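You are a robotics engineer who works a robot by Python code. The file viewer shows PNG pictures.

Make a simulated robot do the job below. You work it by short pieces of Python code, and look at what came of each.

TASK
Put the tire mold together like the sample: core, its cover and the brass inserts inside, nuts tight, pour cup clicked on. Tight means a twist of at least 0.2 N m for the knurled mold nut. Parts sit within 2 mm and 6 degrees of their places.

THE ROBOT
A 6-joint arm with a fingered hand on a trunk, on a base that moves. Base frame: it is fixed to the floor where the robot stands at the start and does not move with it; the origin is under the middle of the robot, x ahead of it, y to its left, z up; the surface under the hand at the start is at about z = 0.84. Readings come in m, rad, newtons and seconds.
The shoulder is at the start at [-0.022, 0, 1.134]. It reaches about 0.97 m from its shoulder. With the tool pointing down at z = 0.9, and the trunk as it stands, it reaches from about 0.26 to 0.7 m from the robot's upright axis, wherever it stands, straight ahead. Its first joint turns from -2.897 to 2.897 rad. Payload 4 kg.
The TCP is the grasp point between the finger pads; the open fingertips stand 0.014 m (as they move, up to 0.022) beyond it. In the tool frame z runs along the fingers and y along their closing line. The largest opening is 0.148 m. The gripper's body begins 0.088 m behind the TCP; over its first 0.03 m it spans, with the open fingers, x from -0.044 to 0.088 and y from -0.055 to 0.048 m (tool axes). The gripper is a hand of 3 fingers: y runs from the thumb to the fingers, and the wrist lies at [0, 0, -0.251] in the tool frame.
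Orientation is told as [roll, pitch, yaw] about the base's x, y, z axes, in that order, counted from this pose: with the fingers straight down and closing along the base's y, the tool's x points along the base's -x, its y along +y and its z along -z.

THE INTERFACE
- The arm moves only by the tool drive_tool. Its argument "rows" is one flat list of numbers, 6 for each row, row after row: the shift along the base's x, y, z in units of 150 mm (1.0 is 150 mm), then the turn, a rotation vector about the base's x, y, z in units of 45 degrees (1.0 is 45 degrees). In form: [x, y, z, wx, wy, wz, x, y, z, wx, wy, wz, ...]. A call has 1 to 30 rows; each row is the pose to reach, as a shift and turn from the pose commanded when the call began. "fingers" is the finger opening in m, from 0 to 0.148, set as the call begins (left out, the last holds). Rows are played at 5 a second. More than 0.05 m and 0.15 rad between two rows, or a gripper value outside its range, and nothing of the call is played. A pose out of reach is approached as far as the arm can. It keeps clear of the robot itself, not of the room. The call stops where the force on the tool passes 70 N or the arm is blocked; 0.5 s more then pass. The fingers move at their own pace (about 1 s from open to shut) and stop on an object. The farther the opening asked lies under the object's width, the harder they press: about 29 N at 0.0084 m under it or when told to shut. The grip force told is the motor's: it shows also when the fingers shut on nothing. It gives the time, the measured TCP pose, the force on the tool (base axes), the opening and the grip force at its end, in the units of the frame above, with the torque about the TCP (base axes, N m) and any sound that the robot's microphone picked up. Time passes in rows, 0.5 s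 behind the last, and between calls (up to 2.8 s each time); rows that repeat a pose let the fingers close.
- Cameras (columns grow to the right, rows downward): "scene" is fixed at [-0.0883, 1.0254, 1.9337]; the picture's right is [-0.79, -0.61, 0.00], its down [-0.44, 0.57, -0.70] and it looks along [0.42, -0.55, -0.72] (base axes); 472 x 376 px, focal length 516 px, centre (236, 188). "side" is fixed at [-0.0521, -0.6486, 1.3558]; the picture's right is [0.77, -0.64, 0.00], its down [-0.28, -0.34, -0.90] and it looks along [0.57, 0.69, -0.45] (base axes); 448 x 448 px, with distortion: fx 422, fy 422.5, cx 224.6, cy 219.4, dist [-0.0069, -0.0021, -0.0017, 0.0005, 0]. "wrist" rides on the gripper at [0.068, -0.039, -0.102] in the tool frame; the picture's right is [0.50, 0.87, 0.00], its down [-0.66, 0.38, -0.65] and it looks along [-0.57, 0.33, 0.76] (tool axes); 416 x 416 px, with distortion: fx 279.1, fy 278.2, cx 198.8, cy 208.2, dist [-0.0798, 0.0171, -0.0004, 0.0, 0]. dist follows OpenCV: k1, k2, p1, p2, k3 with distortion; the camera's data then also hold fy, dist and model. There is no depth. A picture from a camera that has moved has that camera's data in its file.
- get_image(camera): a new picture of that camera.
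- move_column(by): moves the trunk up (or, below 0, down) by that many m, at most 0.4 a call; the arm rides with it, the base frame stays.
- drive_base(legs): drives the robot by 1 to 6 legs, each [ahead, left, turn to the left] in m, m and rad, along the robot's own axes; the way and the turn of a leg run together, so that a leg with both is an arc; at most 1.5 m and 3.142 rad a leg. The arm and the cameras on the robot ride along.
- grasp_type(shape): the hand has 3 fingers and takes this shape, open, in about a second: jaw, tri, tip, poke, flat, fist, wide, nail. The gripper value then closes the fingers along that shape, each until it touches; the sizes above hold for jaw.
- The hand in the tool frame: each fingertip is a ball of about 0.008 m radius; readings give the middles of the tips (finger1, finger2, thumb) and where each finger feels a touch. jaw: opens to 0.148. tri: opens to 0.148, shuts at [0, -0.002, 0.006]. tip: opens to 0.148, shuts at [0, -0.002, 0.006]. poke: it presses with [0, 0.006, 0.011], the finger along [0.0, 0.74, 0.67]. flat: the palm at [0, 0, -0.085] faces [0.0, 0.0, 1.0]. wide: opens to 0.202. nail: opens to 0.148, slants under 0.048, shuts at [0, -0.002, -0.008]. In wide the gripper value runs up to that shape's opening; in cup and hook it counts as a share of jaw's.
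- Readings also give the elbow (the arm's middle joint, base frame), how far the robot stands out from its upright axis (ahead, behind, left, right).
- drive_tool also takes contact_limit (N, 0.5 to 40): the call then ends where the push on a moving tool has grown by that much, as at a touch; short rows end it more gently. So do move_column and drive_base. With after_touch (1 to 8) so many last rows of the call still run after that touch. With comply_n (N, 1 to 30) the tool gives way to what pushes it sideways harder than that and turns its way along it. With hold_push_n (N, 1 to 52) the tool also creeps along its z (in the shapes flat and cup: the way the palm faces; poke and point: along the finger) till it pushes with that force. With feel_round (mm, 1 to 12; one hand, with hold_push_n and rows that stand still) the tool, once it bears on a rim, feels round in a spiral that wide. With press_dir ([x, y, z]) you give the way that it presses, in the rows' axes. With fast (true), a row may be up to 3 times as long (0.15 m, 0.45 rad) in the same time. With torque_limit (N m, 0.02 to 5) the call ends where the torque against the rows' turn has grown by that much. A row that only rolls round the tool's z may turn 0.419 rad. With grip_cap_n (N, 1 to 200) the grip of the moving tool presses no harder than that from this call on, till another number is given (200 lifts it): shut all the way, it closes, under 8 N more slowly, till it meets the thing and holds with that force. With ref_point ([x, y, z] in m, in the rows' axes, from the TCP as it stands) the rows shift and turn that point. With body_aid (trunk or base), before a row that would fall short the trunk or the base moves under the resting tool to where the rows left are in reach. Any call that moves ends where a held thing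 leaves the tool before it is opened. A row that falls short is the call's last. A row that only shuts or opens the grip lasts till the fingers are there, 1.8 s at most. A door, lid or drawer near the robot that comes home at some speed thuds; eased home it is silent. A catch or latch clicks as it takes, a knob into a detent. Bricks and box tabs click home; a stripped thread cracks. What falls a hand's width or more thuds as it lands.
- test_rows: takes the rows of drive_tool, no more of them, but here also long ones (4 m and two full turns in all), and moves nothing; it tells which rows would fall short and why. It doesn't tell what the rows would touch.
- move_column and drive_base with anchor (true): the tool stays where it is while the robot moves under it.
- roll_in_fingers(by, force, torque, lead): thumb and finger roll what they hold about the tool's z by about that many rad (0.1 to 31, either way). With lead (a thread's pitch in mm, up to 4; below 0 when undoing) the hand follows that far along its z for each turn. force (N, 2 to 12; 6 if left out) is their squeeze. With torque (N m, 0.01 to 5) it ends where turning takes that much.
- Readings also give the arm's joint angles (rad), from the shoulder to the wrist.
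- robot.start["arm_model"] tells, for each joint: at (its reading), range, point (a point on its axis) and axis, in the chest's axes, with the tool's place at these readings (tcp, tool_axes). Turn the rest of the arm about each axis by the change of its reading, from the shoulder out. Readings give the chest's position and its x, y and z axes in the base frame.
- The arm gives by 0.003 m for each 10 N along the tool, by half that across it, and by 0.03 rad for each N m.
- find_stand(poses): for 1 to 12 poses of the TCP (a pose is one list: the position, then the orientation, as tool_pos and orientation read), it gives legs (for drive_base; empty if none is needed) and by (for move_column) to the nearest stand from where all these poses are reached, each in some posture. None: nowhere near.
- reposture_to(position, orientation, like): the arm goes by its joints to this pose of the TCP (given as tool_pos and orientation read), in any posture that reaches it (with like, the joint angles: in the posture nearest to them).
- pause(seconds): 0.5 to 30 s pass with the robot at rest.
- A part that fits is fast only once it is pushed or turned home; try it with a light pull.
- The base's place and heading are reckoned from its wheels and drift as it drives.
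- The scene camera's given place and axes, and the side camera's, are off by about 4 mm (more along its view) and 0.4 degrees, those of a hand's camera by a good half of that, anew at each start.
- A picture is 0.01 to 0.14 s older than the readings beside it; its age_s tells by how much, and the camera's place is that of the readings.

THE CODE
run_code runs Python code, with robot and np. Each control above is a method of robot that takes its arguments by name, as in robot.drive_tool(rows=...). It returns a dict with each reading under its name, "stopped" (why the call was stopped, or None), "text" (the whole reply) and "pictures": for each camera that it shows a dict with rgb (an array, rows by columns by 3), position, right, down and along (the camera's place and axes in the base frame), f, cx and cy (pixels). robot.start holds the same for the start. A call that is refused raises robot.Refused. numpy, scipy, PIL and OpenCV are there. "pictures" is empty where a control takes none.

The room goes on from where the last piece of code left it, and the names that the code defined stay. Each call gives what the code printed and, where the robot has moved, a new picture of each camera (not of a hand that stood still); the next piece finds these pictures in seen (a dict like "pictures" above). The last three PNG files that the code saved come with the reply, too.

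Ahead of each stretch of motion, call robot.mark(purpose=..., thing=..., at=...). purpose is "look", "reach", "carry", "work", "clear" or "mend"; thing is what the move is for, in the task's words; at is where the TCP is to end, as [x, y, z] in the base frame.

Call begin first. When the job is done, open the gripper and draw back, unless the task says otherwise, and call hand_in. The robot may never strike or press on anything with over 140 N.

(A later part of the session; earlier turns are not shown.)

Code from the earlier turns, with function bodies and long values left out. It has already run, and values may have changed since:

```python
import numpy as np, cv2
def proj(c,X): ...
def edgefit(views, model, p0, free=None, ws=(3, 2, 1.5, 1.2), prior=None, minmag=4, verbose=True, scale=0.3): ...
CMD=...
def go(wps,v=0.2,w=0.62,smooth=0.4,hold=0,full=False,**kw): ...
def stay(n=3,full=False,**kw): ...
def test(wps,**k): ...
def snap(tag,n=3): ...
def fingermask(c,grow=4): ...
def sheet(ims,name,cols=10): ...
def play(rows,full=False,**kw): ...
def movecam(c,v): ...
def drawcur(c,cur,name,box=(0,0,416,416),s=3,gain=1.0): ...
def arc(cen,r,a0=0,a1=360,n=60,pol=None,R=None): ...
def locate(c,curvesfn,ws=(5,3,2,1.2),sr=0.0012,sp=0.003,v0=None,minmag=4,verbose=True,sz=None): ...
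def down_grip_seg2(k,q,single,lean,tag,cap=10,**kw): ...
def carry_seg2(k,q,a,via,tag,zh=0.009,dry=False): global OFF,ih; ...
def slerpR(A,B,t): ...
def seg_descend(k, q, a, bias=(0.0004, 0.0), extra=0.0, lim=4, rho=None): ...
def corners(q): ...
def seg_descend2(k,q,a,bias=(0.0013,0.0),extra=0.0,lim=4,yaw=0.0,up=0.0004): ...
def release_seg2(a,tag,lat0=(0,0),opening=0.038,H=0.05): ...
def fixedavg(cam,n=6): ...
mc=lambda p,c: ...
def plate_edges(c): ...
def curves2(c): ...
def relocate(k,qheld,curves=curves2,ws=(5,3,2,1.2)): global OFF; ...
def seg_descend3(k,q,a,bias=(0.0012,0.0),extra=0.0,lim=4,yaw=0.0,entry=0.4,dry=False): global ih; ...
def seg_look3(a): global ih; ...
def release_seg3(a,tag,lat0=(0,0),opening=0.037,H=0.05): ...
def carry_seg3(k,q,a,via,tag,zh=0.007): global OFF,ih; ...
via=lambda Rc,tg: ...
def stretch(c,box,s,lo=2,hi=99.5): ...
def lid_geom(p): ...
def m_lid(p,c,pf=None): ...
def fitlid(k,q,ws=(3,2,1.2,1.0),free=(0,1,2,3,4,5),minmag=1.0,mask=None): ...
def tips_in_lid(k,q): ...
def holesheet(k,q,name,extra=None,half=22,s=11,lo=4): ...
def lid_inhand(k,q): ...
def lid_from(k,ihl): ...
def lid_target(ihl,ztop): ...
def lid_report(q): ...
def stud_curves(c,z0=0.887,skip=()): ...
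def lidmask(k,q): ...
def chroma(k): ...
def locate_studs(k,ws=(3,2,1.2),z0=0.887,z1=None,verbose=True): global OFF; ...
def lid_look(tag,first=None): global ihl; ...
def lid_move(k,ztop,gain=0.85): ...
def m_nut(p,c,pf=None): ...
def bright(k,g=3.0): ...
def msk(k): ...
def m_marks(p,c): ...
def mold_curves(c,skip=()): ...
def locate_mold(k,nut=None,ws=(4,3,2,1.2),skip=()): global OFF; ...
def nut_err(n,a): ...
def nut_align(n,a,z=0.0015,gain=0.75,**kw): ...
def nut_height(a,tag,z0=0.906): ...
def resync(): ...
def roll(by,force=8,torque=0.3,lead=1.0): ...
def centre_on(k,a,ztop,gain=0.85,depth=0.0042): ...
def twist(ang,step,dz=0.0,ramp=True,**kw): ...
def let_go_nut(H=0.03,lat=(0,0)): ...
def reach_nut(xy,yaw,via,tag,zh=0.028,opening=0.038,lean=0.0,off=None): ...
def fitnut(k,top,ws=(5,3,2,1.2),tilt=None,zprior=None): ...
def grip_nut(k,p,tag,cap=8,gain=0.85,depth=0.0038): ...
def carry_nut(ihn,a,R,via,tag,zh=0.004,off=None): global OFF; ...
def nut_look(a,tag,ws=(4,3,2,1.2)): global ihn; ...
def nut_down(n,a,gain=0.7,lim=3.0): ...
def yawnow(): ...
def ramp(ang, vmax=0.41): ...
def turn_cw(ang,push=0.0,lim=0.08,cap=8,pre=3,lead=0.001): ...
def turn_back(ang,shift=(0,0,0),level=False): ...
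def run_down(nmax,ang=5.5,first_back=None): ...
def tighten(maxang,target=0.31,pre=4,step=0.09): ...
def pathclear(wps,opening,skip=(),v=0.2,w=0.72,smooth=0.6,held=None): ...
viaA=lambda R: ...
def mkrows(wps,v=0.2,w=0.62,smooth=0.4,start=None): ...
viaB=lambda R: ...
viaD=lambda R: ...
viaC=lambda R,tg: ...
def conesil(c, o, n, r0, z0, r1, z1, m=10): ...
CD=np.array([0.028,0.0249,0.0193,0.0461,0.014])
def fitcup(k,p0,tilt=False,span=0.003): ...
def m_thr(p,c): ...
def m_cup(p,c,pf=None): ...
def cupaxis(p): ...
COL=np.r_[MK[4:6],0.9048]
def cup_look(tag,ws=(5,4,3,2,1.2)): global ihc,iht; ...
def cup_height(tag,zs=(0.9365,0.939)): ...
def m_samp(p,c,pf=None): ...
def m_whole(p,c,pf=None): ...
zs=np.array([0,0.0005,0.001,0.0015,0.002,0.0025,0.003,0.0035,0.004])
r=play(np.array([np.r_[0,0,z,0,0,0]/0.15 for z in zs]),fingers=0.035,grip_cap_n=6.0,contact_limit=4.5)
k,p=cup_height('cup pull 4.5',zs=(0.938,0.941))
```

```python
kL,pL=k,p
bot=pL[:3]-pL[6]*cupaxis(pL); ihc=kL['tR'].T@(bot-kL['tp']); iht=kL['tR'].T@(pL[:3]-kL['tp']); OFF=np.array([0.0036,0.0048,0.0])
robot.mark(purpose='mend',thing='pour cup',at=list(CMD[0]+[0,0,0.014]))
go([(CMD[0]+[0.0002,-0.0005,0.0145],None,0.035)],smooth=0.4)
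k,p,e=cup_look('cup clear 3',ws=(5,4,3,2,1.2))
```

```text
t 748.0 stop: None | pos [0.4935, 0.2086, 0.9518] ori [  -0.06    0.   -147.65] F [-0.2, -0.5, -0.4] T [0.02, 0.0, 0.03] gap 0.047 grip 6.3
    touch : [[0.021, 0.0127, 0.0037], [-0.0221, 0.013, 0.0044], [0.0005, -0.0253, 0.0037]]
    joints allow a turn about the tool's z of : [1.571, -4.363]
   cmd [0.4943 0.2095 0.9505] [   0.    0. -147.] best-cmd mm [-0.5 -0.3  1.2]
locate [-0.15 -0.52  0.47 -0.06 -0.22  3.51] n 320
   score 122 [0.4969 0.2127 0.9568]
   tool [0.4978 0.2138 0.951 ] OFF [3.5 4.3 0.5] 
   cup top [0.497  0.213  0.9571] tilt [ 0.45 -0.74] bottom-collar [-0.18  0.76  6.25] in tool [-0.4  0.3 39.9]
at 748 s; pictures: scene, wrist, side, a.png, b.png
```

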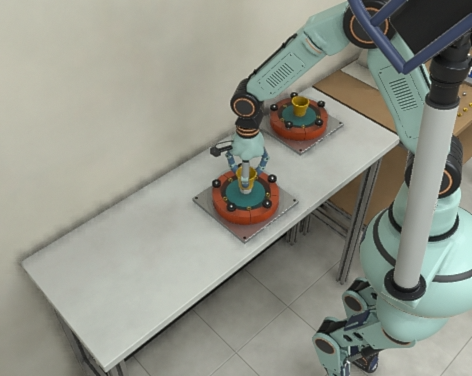

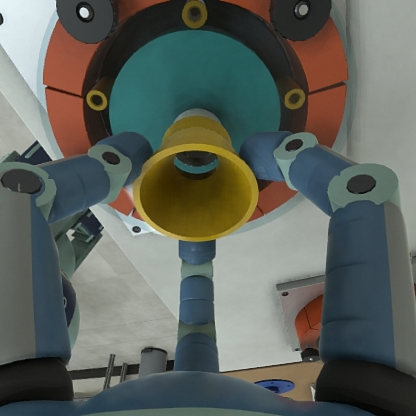

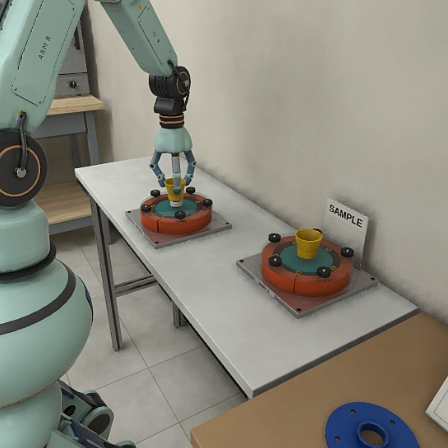

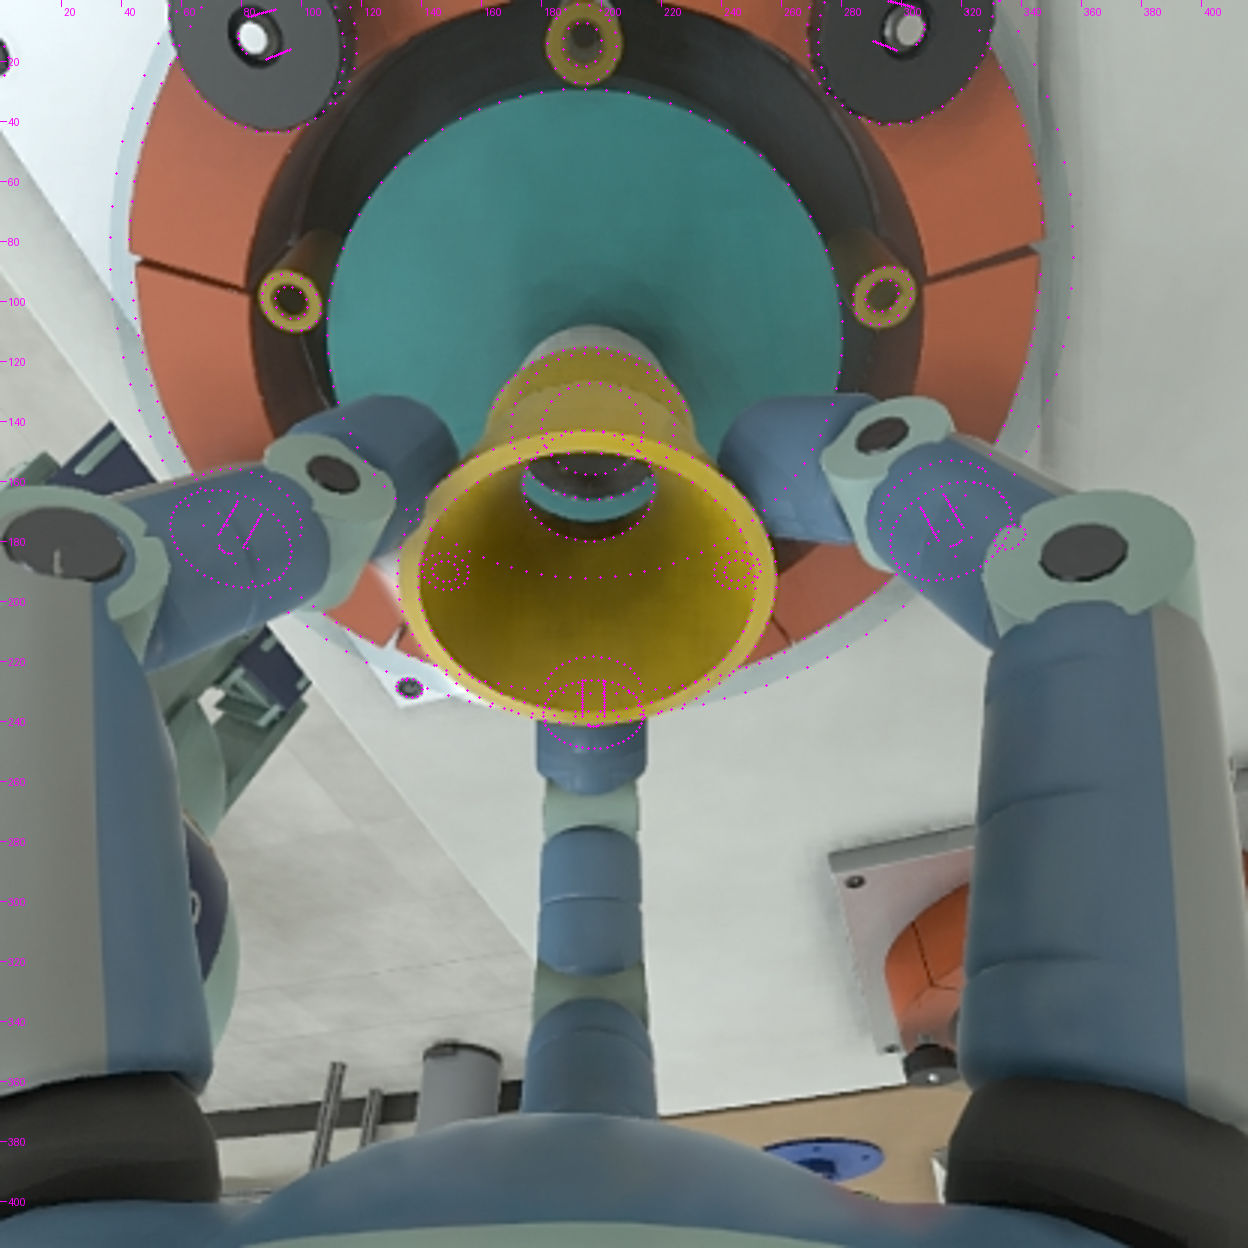

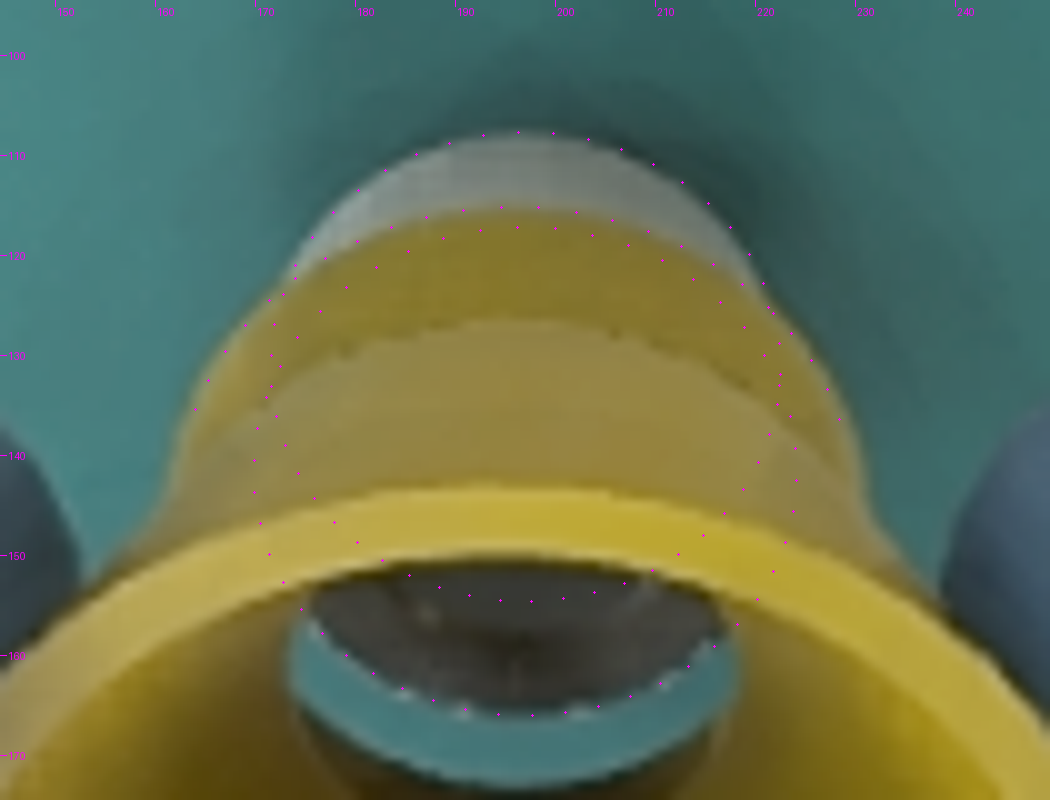

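```python
zs=np.array([0.003,0.006,0.009,0.012,0.015,0.0175,0.019])
r=play(np.array([np.r_[0.0002,-0.0001,-z,0,0,0]/0.15 for z in zs]),contact_limit=4)
k,p=cup_height('cup reseated 3',zs=(0.939,0.942,0.951))
assert p[2]<0.9415
z0=CMD[0][2]; robot.mark(purpose='work',thing='pour cup',at=[CMD[0][0],CMD[0][1],0.951])
zs=np.array([z0,z0+0.001,z0+0.008,0.949,0.957,0.960])-z0
r=play(np.array([np.r_[0,0,z,0,0,0]/0.15 for z in zs]),fingers=0.070)
lat=np.array([0.4950,0.2093])-CMD[0][:2]
zs=np.array([0.0003,0.001,0.003,0.0055,0.008,0.010,0.012,0.014,0.016,0.016,0.016])
r=play(np.array([np.r_[lat,-z,0,0,0]/0.15 for z in zs]),fingers=0.038,grip_cap_n=200,contact_limit=25); print(r['fingertips'])
k,p=cup_height('cup top pressed 5',zs=(0.9365,0.939))
```

```text
t 749.6 stop: None | pos [0.4951, 0.2086, 0.9331] ori [  -0.06   -0.11 -147.65] F [-0.1, 0.4, 0.5] T [0.01, -0.02, -0.02] gap 0.0472 grip 5.9
    touch : [[0.0216, 0.0125, 0.004], [-0.0218, 0.0118, 0.0045], [0.0001, -0.0254, 0.004]]
    joints allow a turn about the tool's z of : [1.571, -4.363]
   cmd [0.4945 0.2094 0.9315] [   0.    0. -147.] best-cmd mm [ 0.4 -0.4  1.6]
locate [ 1.04 -0.27 -0.48  0.56 -0.54  0.43] n 357
   score 131 [0.4982 0.2127 0.9389]
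   score 130 [0.4982 0.2127 0.9389]
   score 47 [0.4983 0.2124 0.9519]
   tool [0.499  0.2134 0.9326] cup top [0.4982 0.2129 0.9392] tilt [ 0.36 -0.42] score 155
t 751.9 stop: None | pos [0.4947, 0.209, 0.9602] ori [  -0.06    0.   -147.65] F [-0.5, 0.2, 0.2] T [-0.01, 0.0, 0.04] gap 0.0708 grip 0.0
    joints allow a turn about the tool's z of : [1.571, -4.363]
   cmd [0.4945 0.2094 0.96  ] [   0.    0. -147.] best-cmd mm [ 0.3 -0.  -0.1]
t 755.1 stop: None | pos [0.4952, 0.2088, 0.9514] ori [   0.29    0.06 -147.59] F [-1.9, -0.1, 19.8] T [-0.22, -0.06, -0.01] gap 0.0377 grip 0.0
    mean force : [-1.17, -0.76, 18.67]
    touch : [[0.0217, 0.0124, 0.0144], [-0.0221, 0.0121, 0.0146], None]
    joints allow a turn about the tool's z of : [1.571, -4.363]
    heard : snap
   cmd [0.495  0.2093 0.944 ] [   0.    0. -147.] best-cmd mm [ 0.  -1.8  6.9]
[[0.0235, 0.0126, 0.0054], [-0.0229, 0.0128, 0.0062], [-0.0001, -0.027, 0.0057]]
locate [-0.27 -0.71  0.2  -0.24 -0.24 -0.04] n 342
   score 96 [0.4979 0.213  0.9379]
   score 98 [0.4978 0.213  0.9379]
   tool [0.4982 0.2129 0.9511] cup top [0.4979 0.2132 0.9382] tilt [ 0.49 -0.2 ] score 121
at 755 s; pictures: scene, wrist, side, a.png
```

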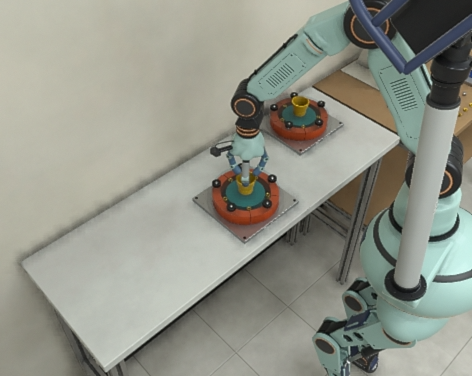

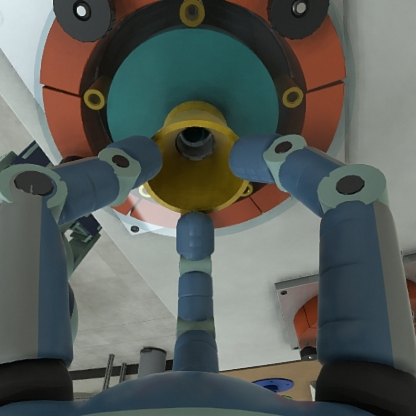

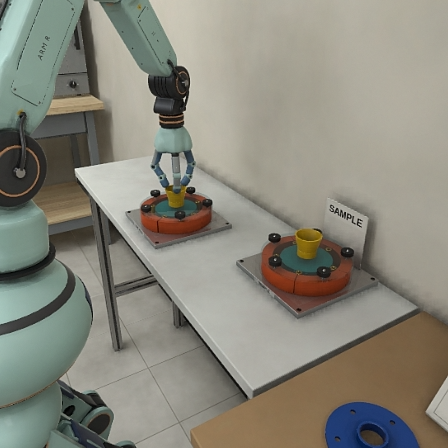

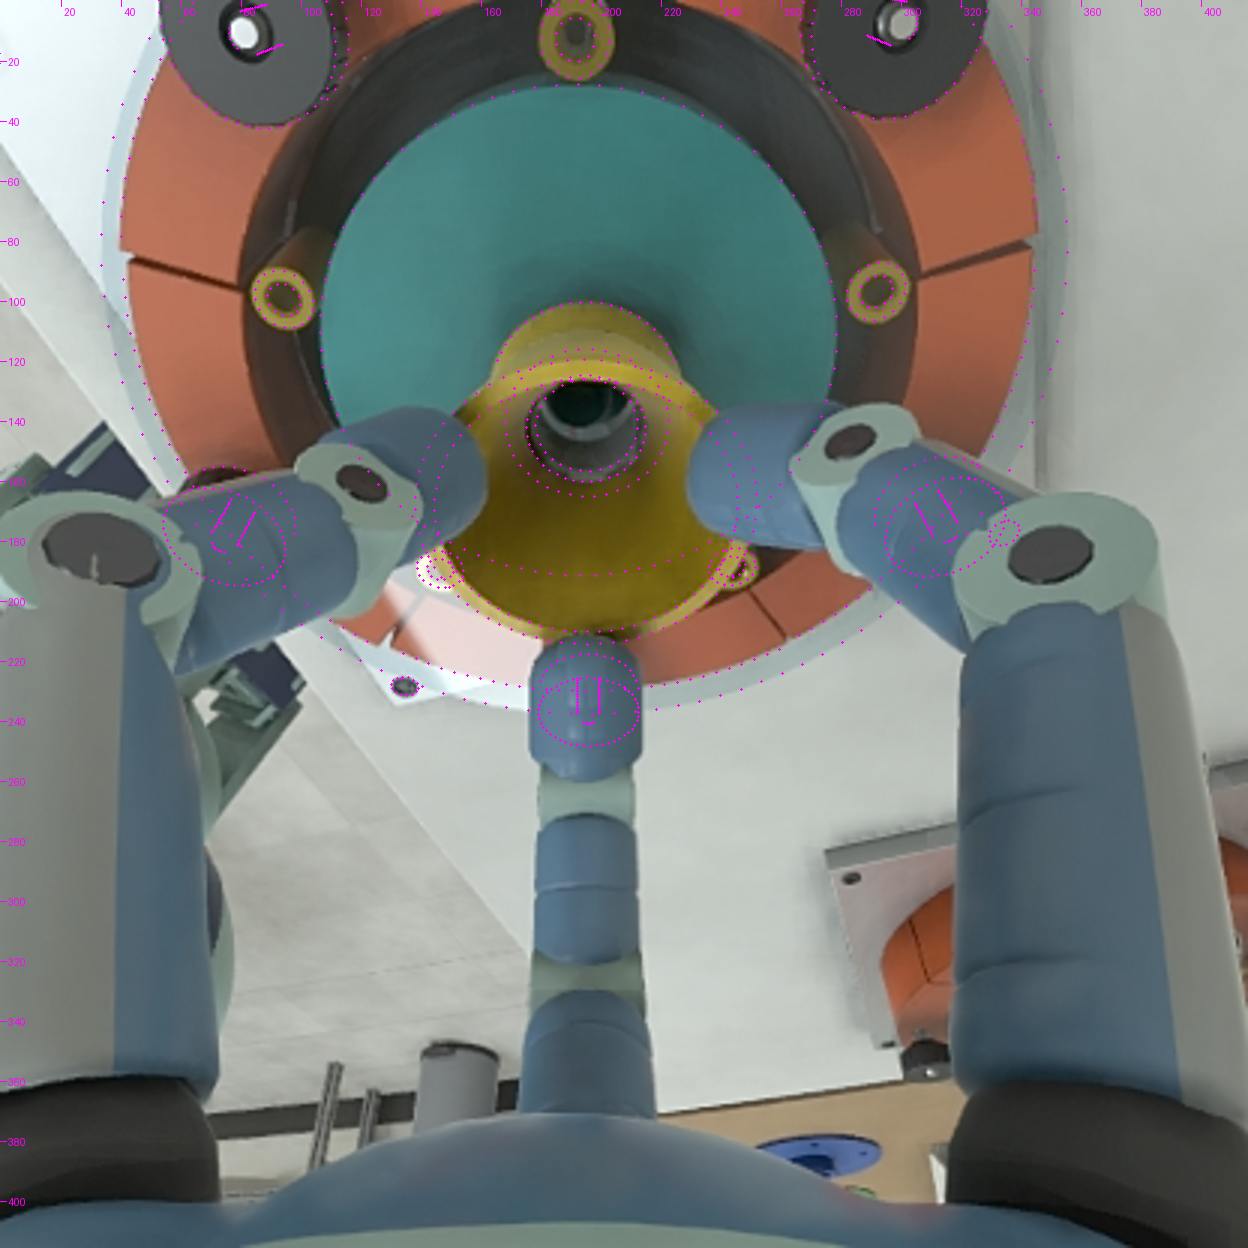

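```python
z0=CMD[0][2]; lat=np.array([0.4943,0.2100])-CMD[0][:2]
zs=np.array([0.949,0.954,0.9565])-z0; r=play(np.array([np.r_[lat*(z>0.009),z,0,0,0]/0.15 for z in zs]))
zs=np.array([0.0,0.002,0.008,0.017,0.024,0.026]); r=play(np.array([np.r_[0,0,-z,0,0,0]/0.15 for z in zs]),fingers=0.068)
r=stay(6,fingers=0.035,grip_cap_n=2.0); print(r['fingertips'])
zs=np.array([0.0004,0.0008,0.0012,0.0016,0.002,0.0024,0.0028])
r=play(np.array([np.r_[0,0,z,0,0,0]/0.15 for z in zs]),contact_limit=2.0); print(r['fingertips'])
k,p=cup_height('cup light pull 2',zs=(0.938,0.941))
```

```text
t 756.2 stop: None | pos [0.4929, 0.21, 0.9573] ori [  -0.11    0.   -147.59] F [-0.3, -0.5, -0.7] T [-0.02, -0.02, 0.03] gap 0.0365 grip 0.1
    joints allow a turn about the tool's z of : [1.571, -4.363]
   cmd [0.4943 0.21   0.9565] [   0.    0. -147.] best-cmd mm [-1.4 -0.1  0.8]
t 758.1 stop: None | pos [0.4933, 0.2092, 0.9316] ori [  -0.11   -0.11 -147.59] F [-0.4, 0.0, 0.7] T [-0.02, -0.02, 0.02] gap 0.0671 grip 0.1
    joints allow a turn about the tool's z of : [1.571, -4.363]
   cmd [0.4943 0.21   0.9305] [   0.    0. -147.] best-cmd mm [-1.2 -0.9  1.3]
t 760.1 stop: None | pos [0.4937, 0.2094, 0.9315] ori [  -0.11   -0.11 -147.59] F [0.4, 0.4, -0.7] T [0.0, -0.01, 0.0] gap 0.0478 grip 1.5
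    mean force : [0.18, 0.29, 0.27]
    touch : [[0.0223, 0.0126, 0.0047], [-0.0217, 0.0122, 0.0043], [0.0001, -0.0241, 0.0039]]
    joints allow a turn about the tool's z of : [1.571, -4.363]
   cmd [0.4943 0.21   0.9305] [   0.    0. -147.] best-cmd mm [-0.8 -0.7  1. ]
[[0.0275, 0.0153, 0.006], [-0.0269, 0.0157, 0.0055], [0.0, -0.0311, 0.0064]]
t 761.9 stop: None | pos [0.4943, 0.2097, 0.9329] ori [  -0.11   -0.11 -147.59] F [-0.5, 0.0, -1.3] T [-0.02, 0.0, 0.02] gap 0.0483 grip 1.9
    touch : [[0.0239, 0.0133, 0.0035], [-0.0221, 0.012, 0.0045], [-0.0005, -0.0251, 0.0039]]
    joints allow a turn about the tool's z of : [1.571, -4.363]
   cmd [0.4943 0.21   0.9333] [   0.    0. -147.] best-cmd mm [-0.4 -0.5  0.2]
[[0.0275, 0.0153, 0.006], [-0.0279, 0.0163, 0.0049], [0.0, -0.0311, 0.0064]]
locate [-0.3  -0.04 -0.63  0.12 -0.27  0.32] n 355
   score 140 [0.4979 0.2131 0.9378]
   score 139 [0.4978 0.2131 0.9379]
   tool [0.4975 0.2142 0.9329] cup top [0.4979 0.2133 0.9381] tilt [ 0.29 -0.28] score 146
at 762 s; pictures: scene, wrist, side, a.png
```

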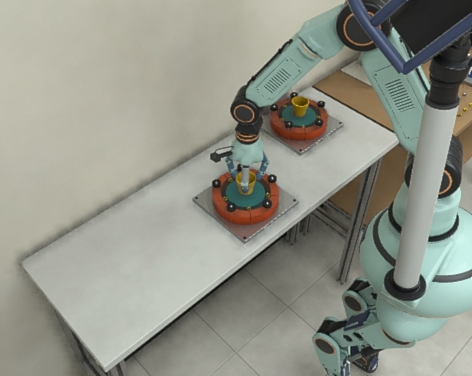

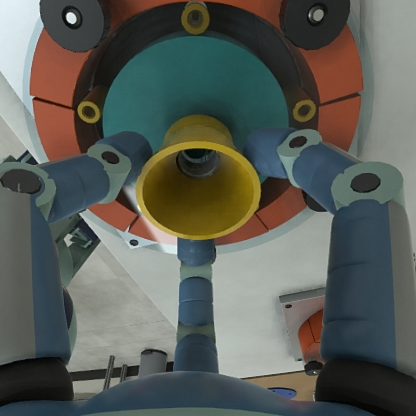

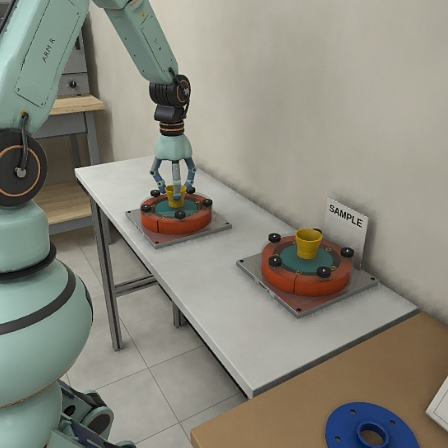

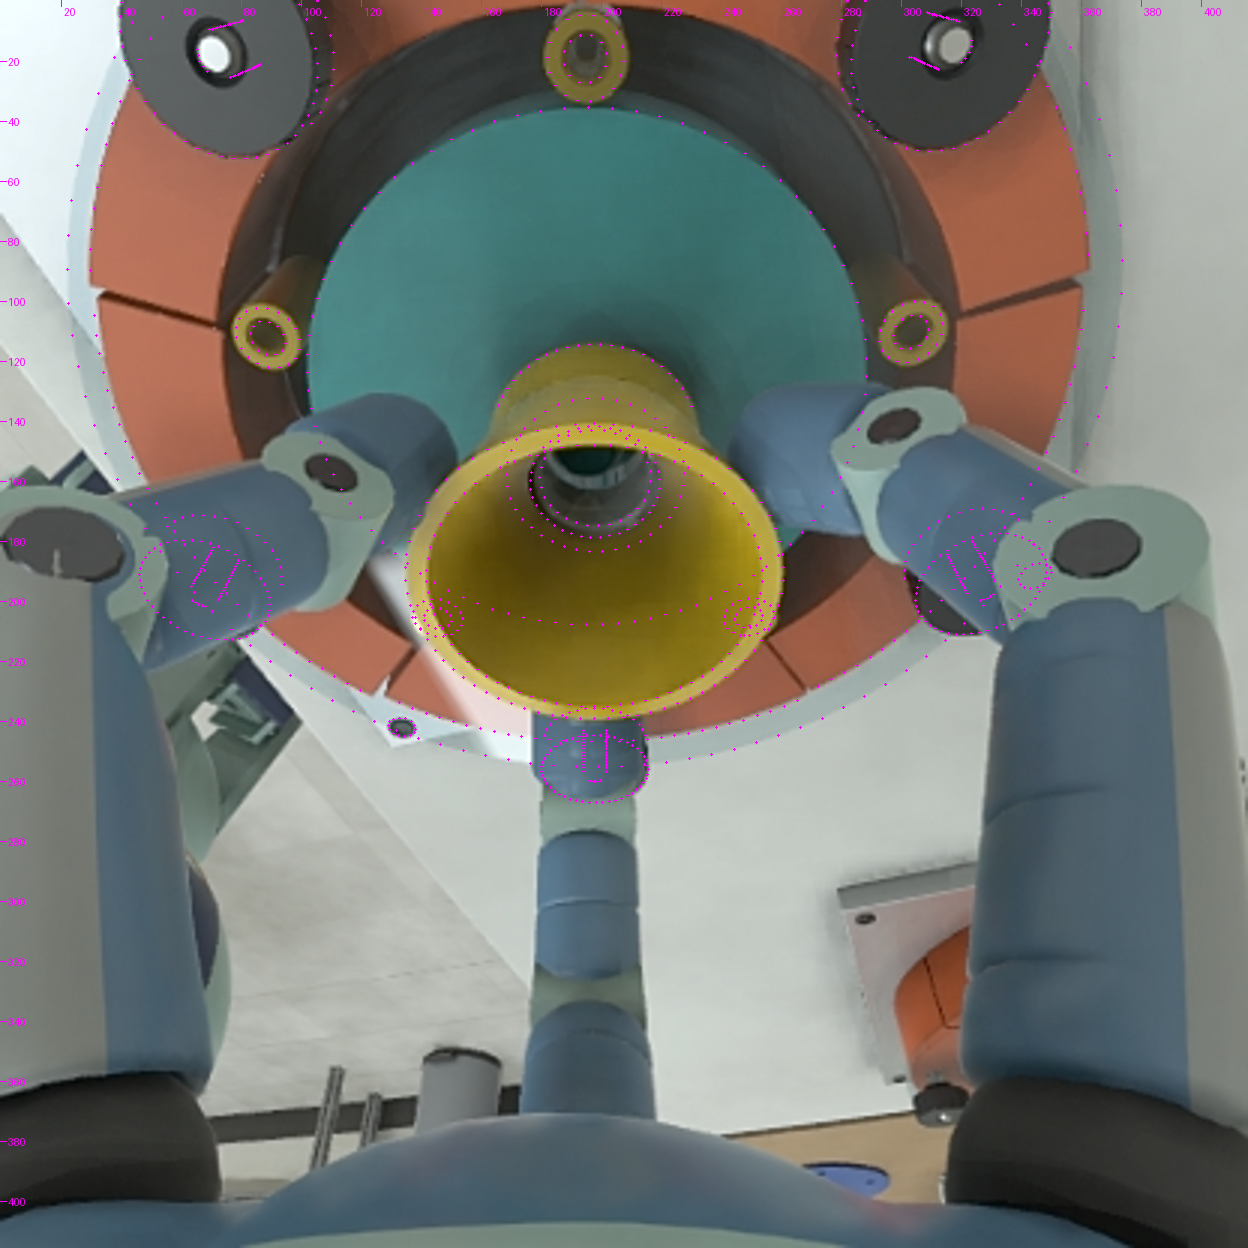

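```python
tgt=np.array([0.44,0.19,1.05])
robot.mark(purpose='clear',thing='pour cup',at=list(tgt))
r=stay(2,fingers=0.09)
assert r['finger_gap']>0.075
wps=[(CMD[0]+[0,0,0.045],None,0.12),(tgt,None)]
print(test(wps,smooth=0.6)); go(wps,smooth=0.6)
c=snap('final',6); k=movecam(c,np.r_[0.0036,0.0045,0,0,0,0.002]); kF=k
m=fingermask(k,3).astype(np.uint8); top=np.r_[COL[:2],0.938]; P=np.vstack([arc(top,0.0295,n=36)[0],arc(top-[0,0,0.047],0.021,n=36)[0]]); hull=cv2.convexHull(proj(k,P).round().astype(np.int32)); cv2.fillConvexPoly(m,hull,0)
k=locate(dict(k,mask=m.astype(bool)),lambda c:mold_curves(c),ws=(5,4,3,2,1.2)); kF=k
drawcur(bright(k,1.2),mold_curves(k)+m_cup(np.r_[COL[:2],0.9372,CD],k),'a.png')
sd=fixedavg('side',24); hsv=cv2.cvtColor(sd['rgb'],cv2.COLOR_RGB2HSV).astype(int); ims=[]
for p0 in ([0.4926,0.2059,0.0037,0.937],[0.5662,-0.1749,0.0012,0.937]):
    p,_=edgefit([sd],m_whole,np.array(p0),ws=(1.5,1.2,1.0,0.8),minmag=4)
    u,v=proj(sd,np.r_[p[:2],0.90])[0]; ims.append(drawcur(sd,[],None,box=(int(u)-55,int(v)-40,int(u)+55,int(v)+45),s=8))
sheet(ims,'b.png',cols=2)
```

```text
t 763.3 stop: None | pos [0.493, 0.2088, 0.9339] ori [  -0.11   -0.11 -147.59] F [0.8, 0.1, 0.8] T [0.01, -0.04, -0.01] gap 0.0895 grip 0.1
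    mean force : [-0.23, 0.0, -0.9]
    joints allow a turn about the tool's z of : [1.571, -4.363]
   cmd [0.4943 0.21   0.9333] [   0.    0. -147.] best-cmd mm [-0.9 -1.   1.3]
every row is in reach

t 765.3 stop: None | pos [0.4406, 0.1889, 1.0497] ori [  -0.11    0.   -147.59] F [-0.4, -0.2, 0.1] T [0.0, 0.01, -0.03] gap 0.0896 grip 0.0
    joints allow a turn about the tool's z of : [1.571, -4.363]
   cmd [0.44 0.19 1.05] [   0.    0. -147.] best-cmd mm [ 0.5 -1.2  0.1]
locate [ 0.45 -0.2  -0.54  0.15  0.14 -0.56] n 507
fit [0.4945 0.2092 0.002  0.9367] n 469 med 0.195 sd mm [0.75 1.17 0.62 0.16]
fit [ 0.5661 -0.175   0.0013  0.9375] n 485 med 0.113 sd mm [0.5  0.38 0.38 0.11]
at 765 s; pictures: scene, wrist, side, a.png, b.png
```

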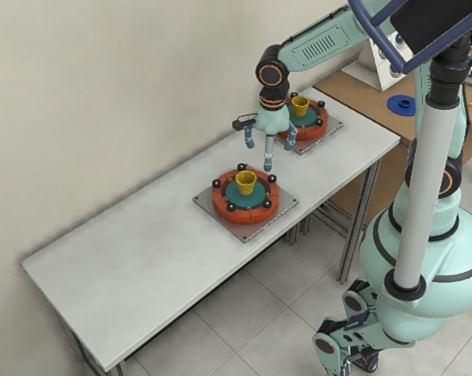

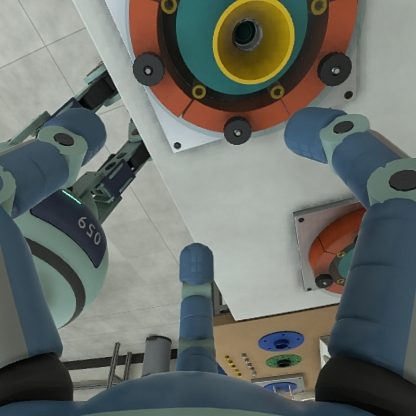

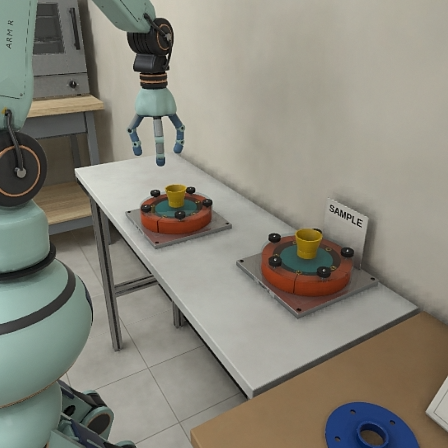

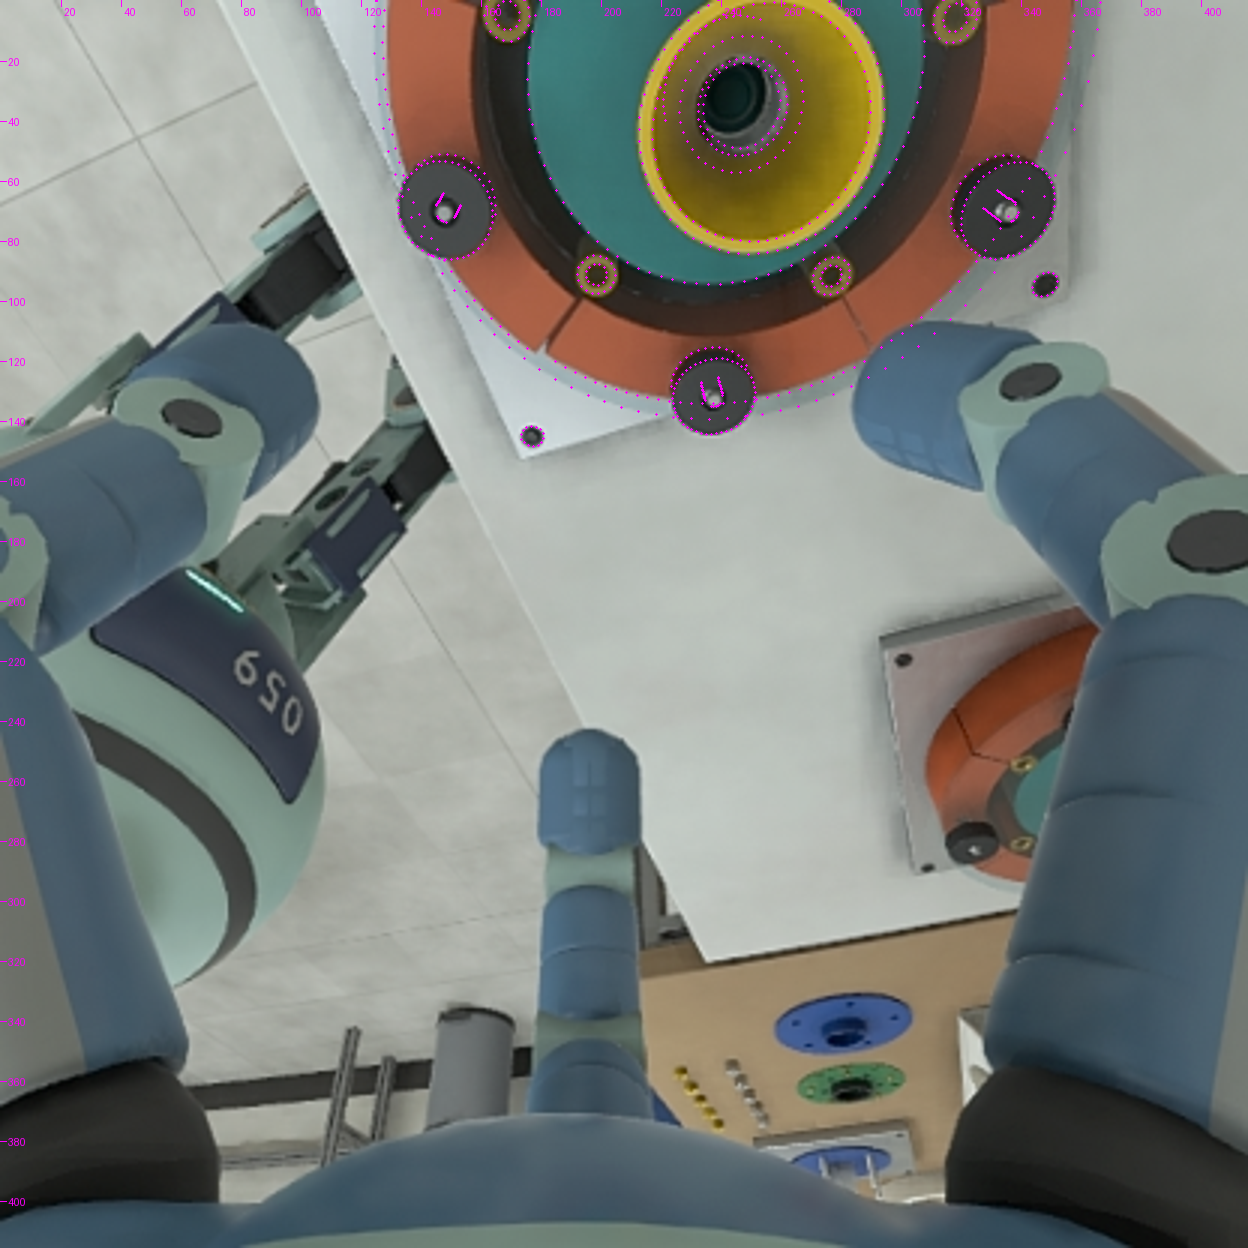

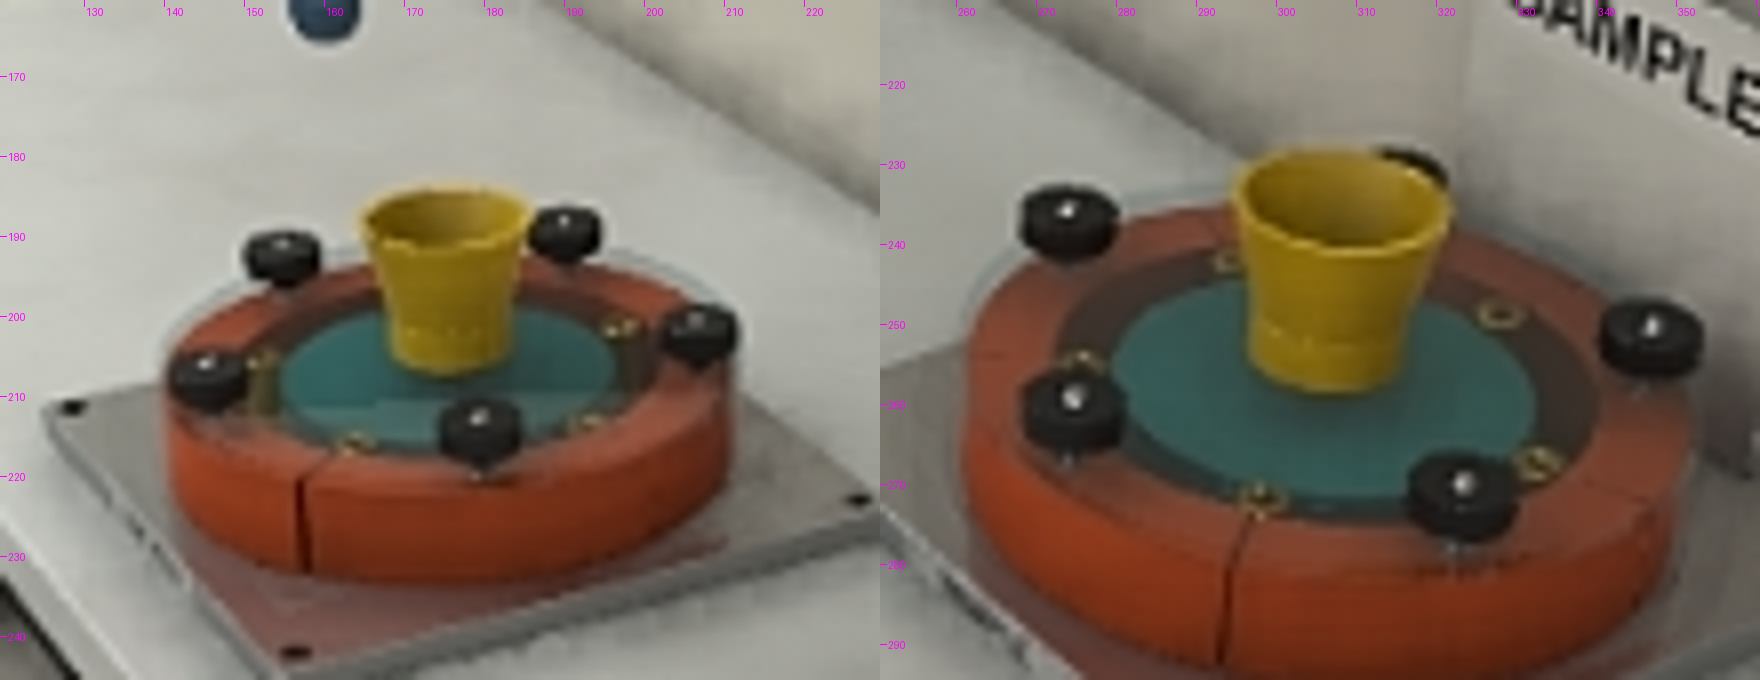

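Request:
hand_in()

```text
Handed in.
```

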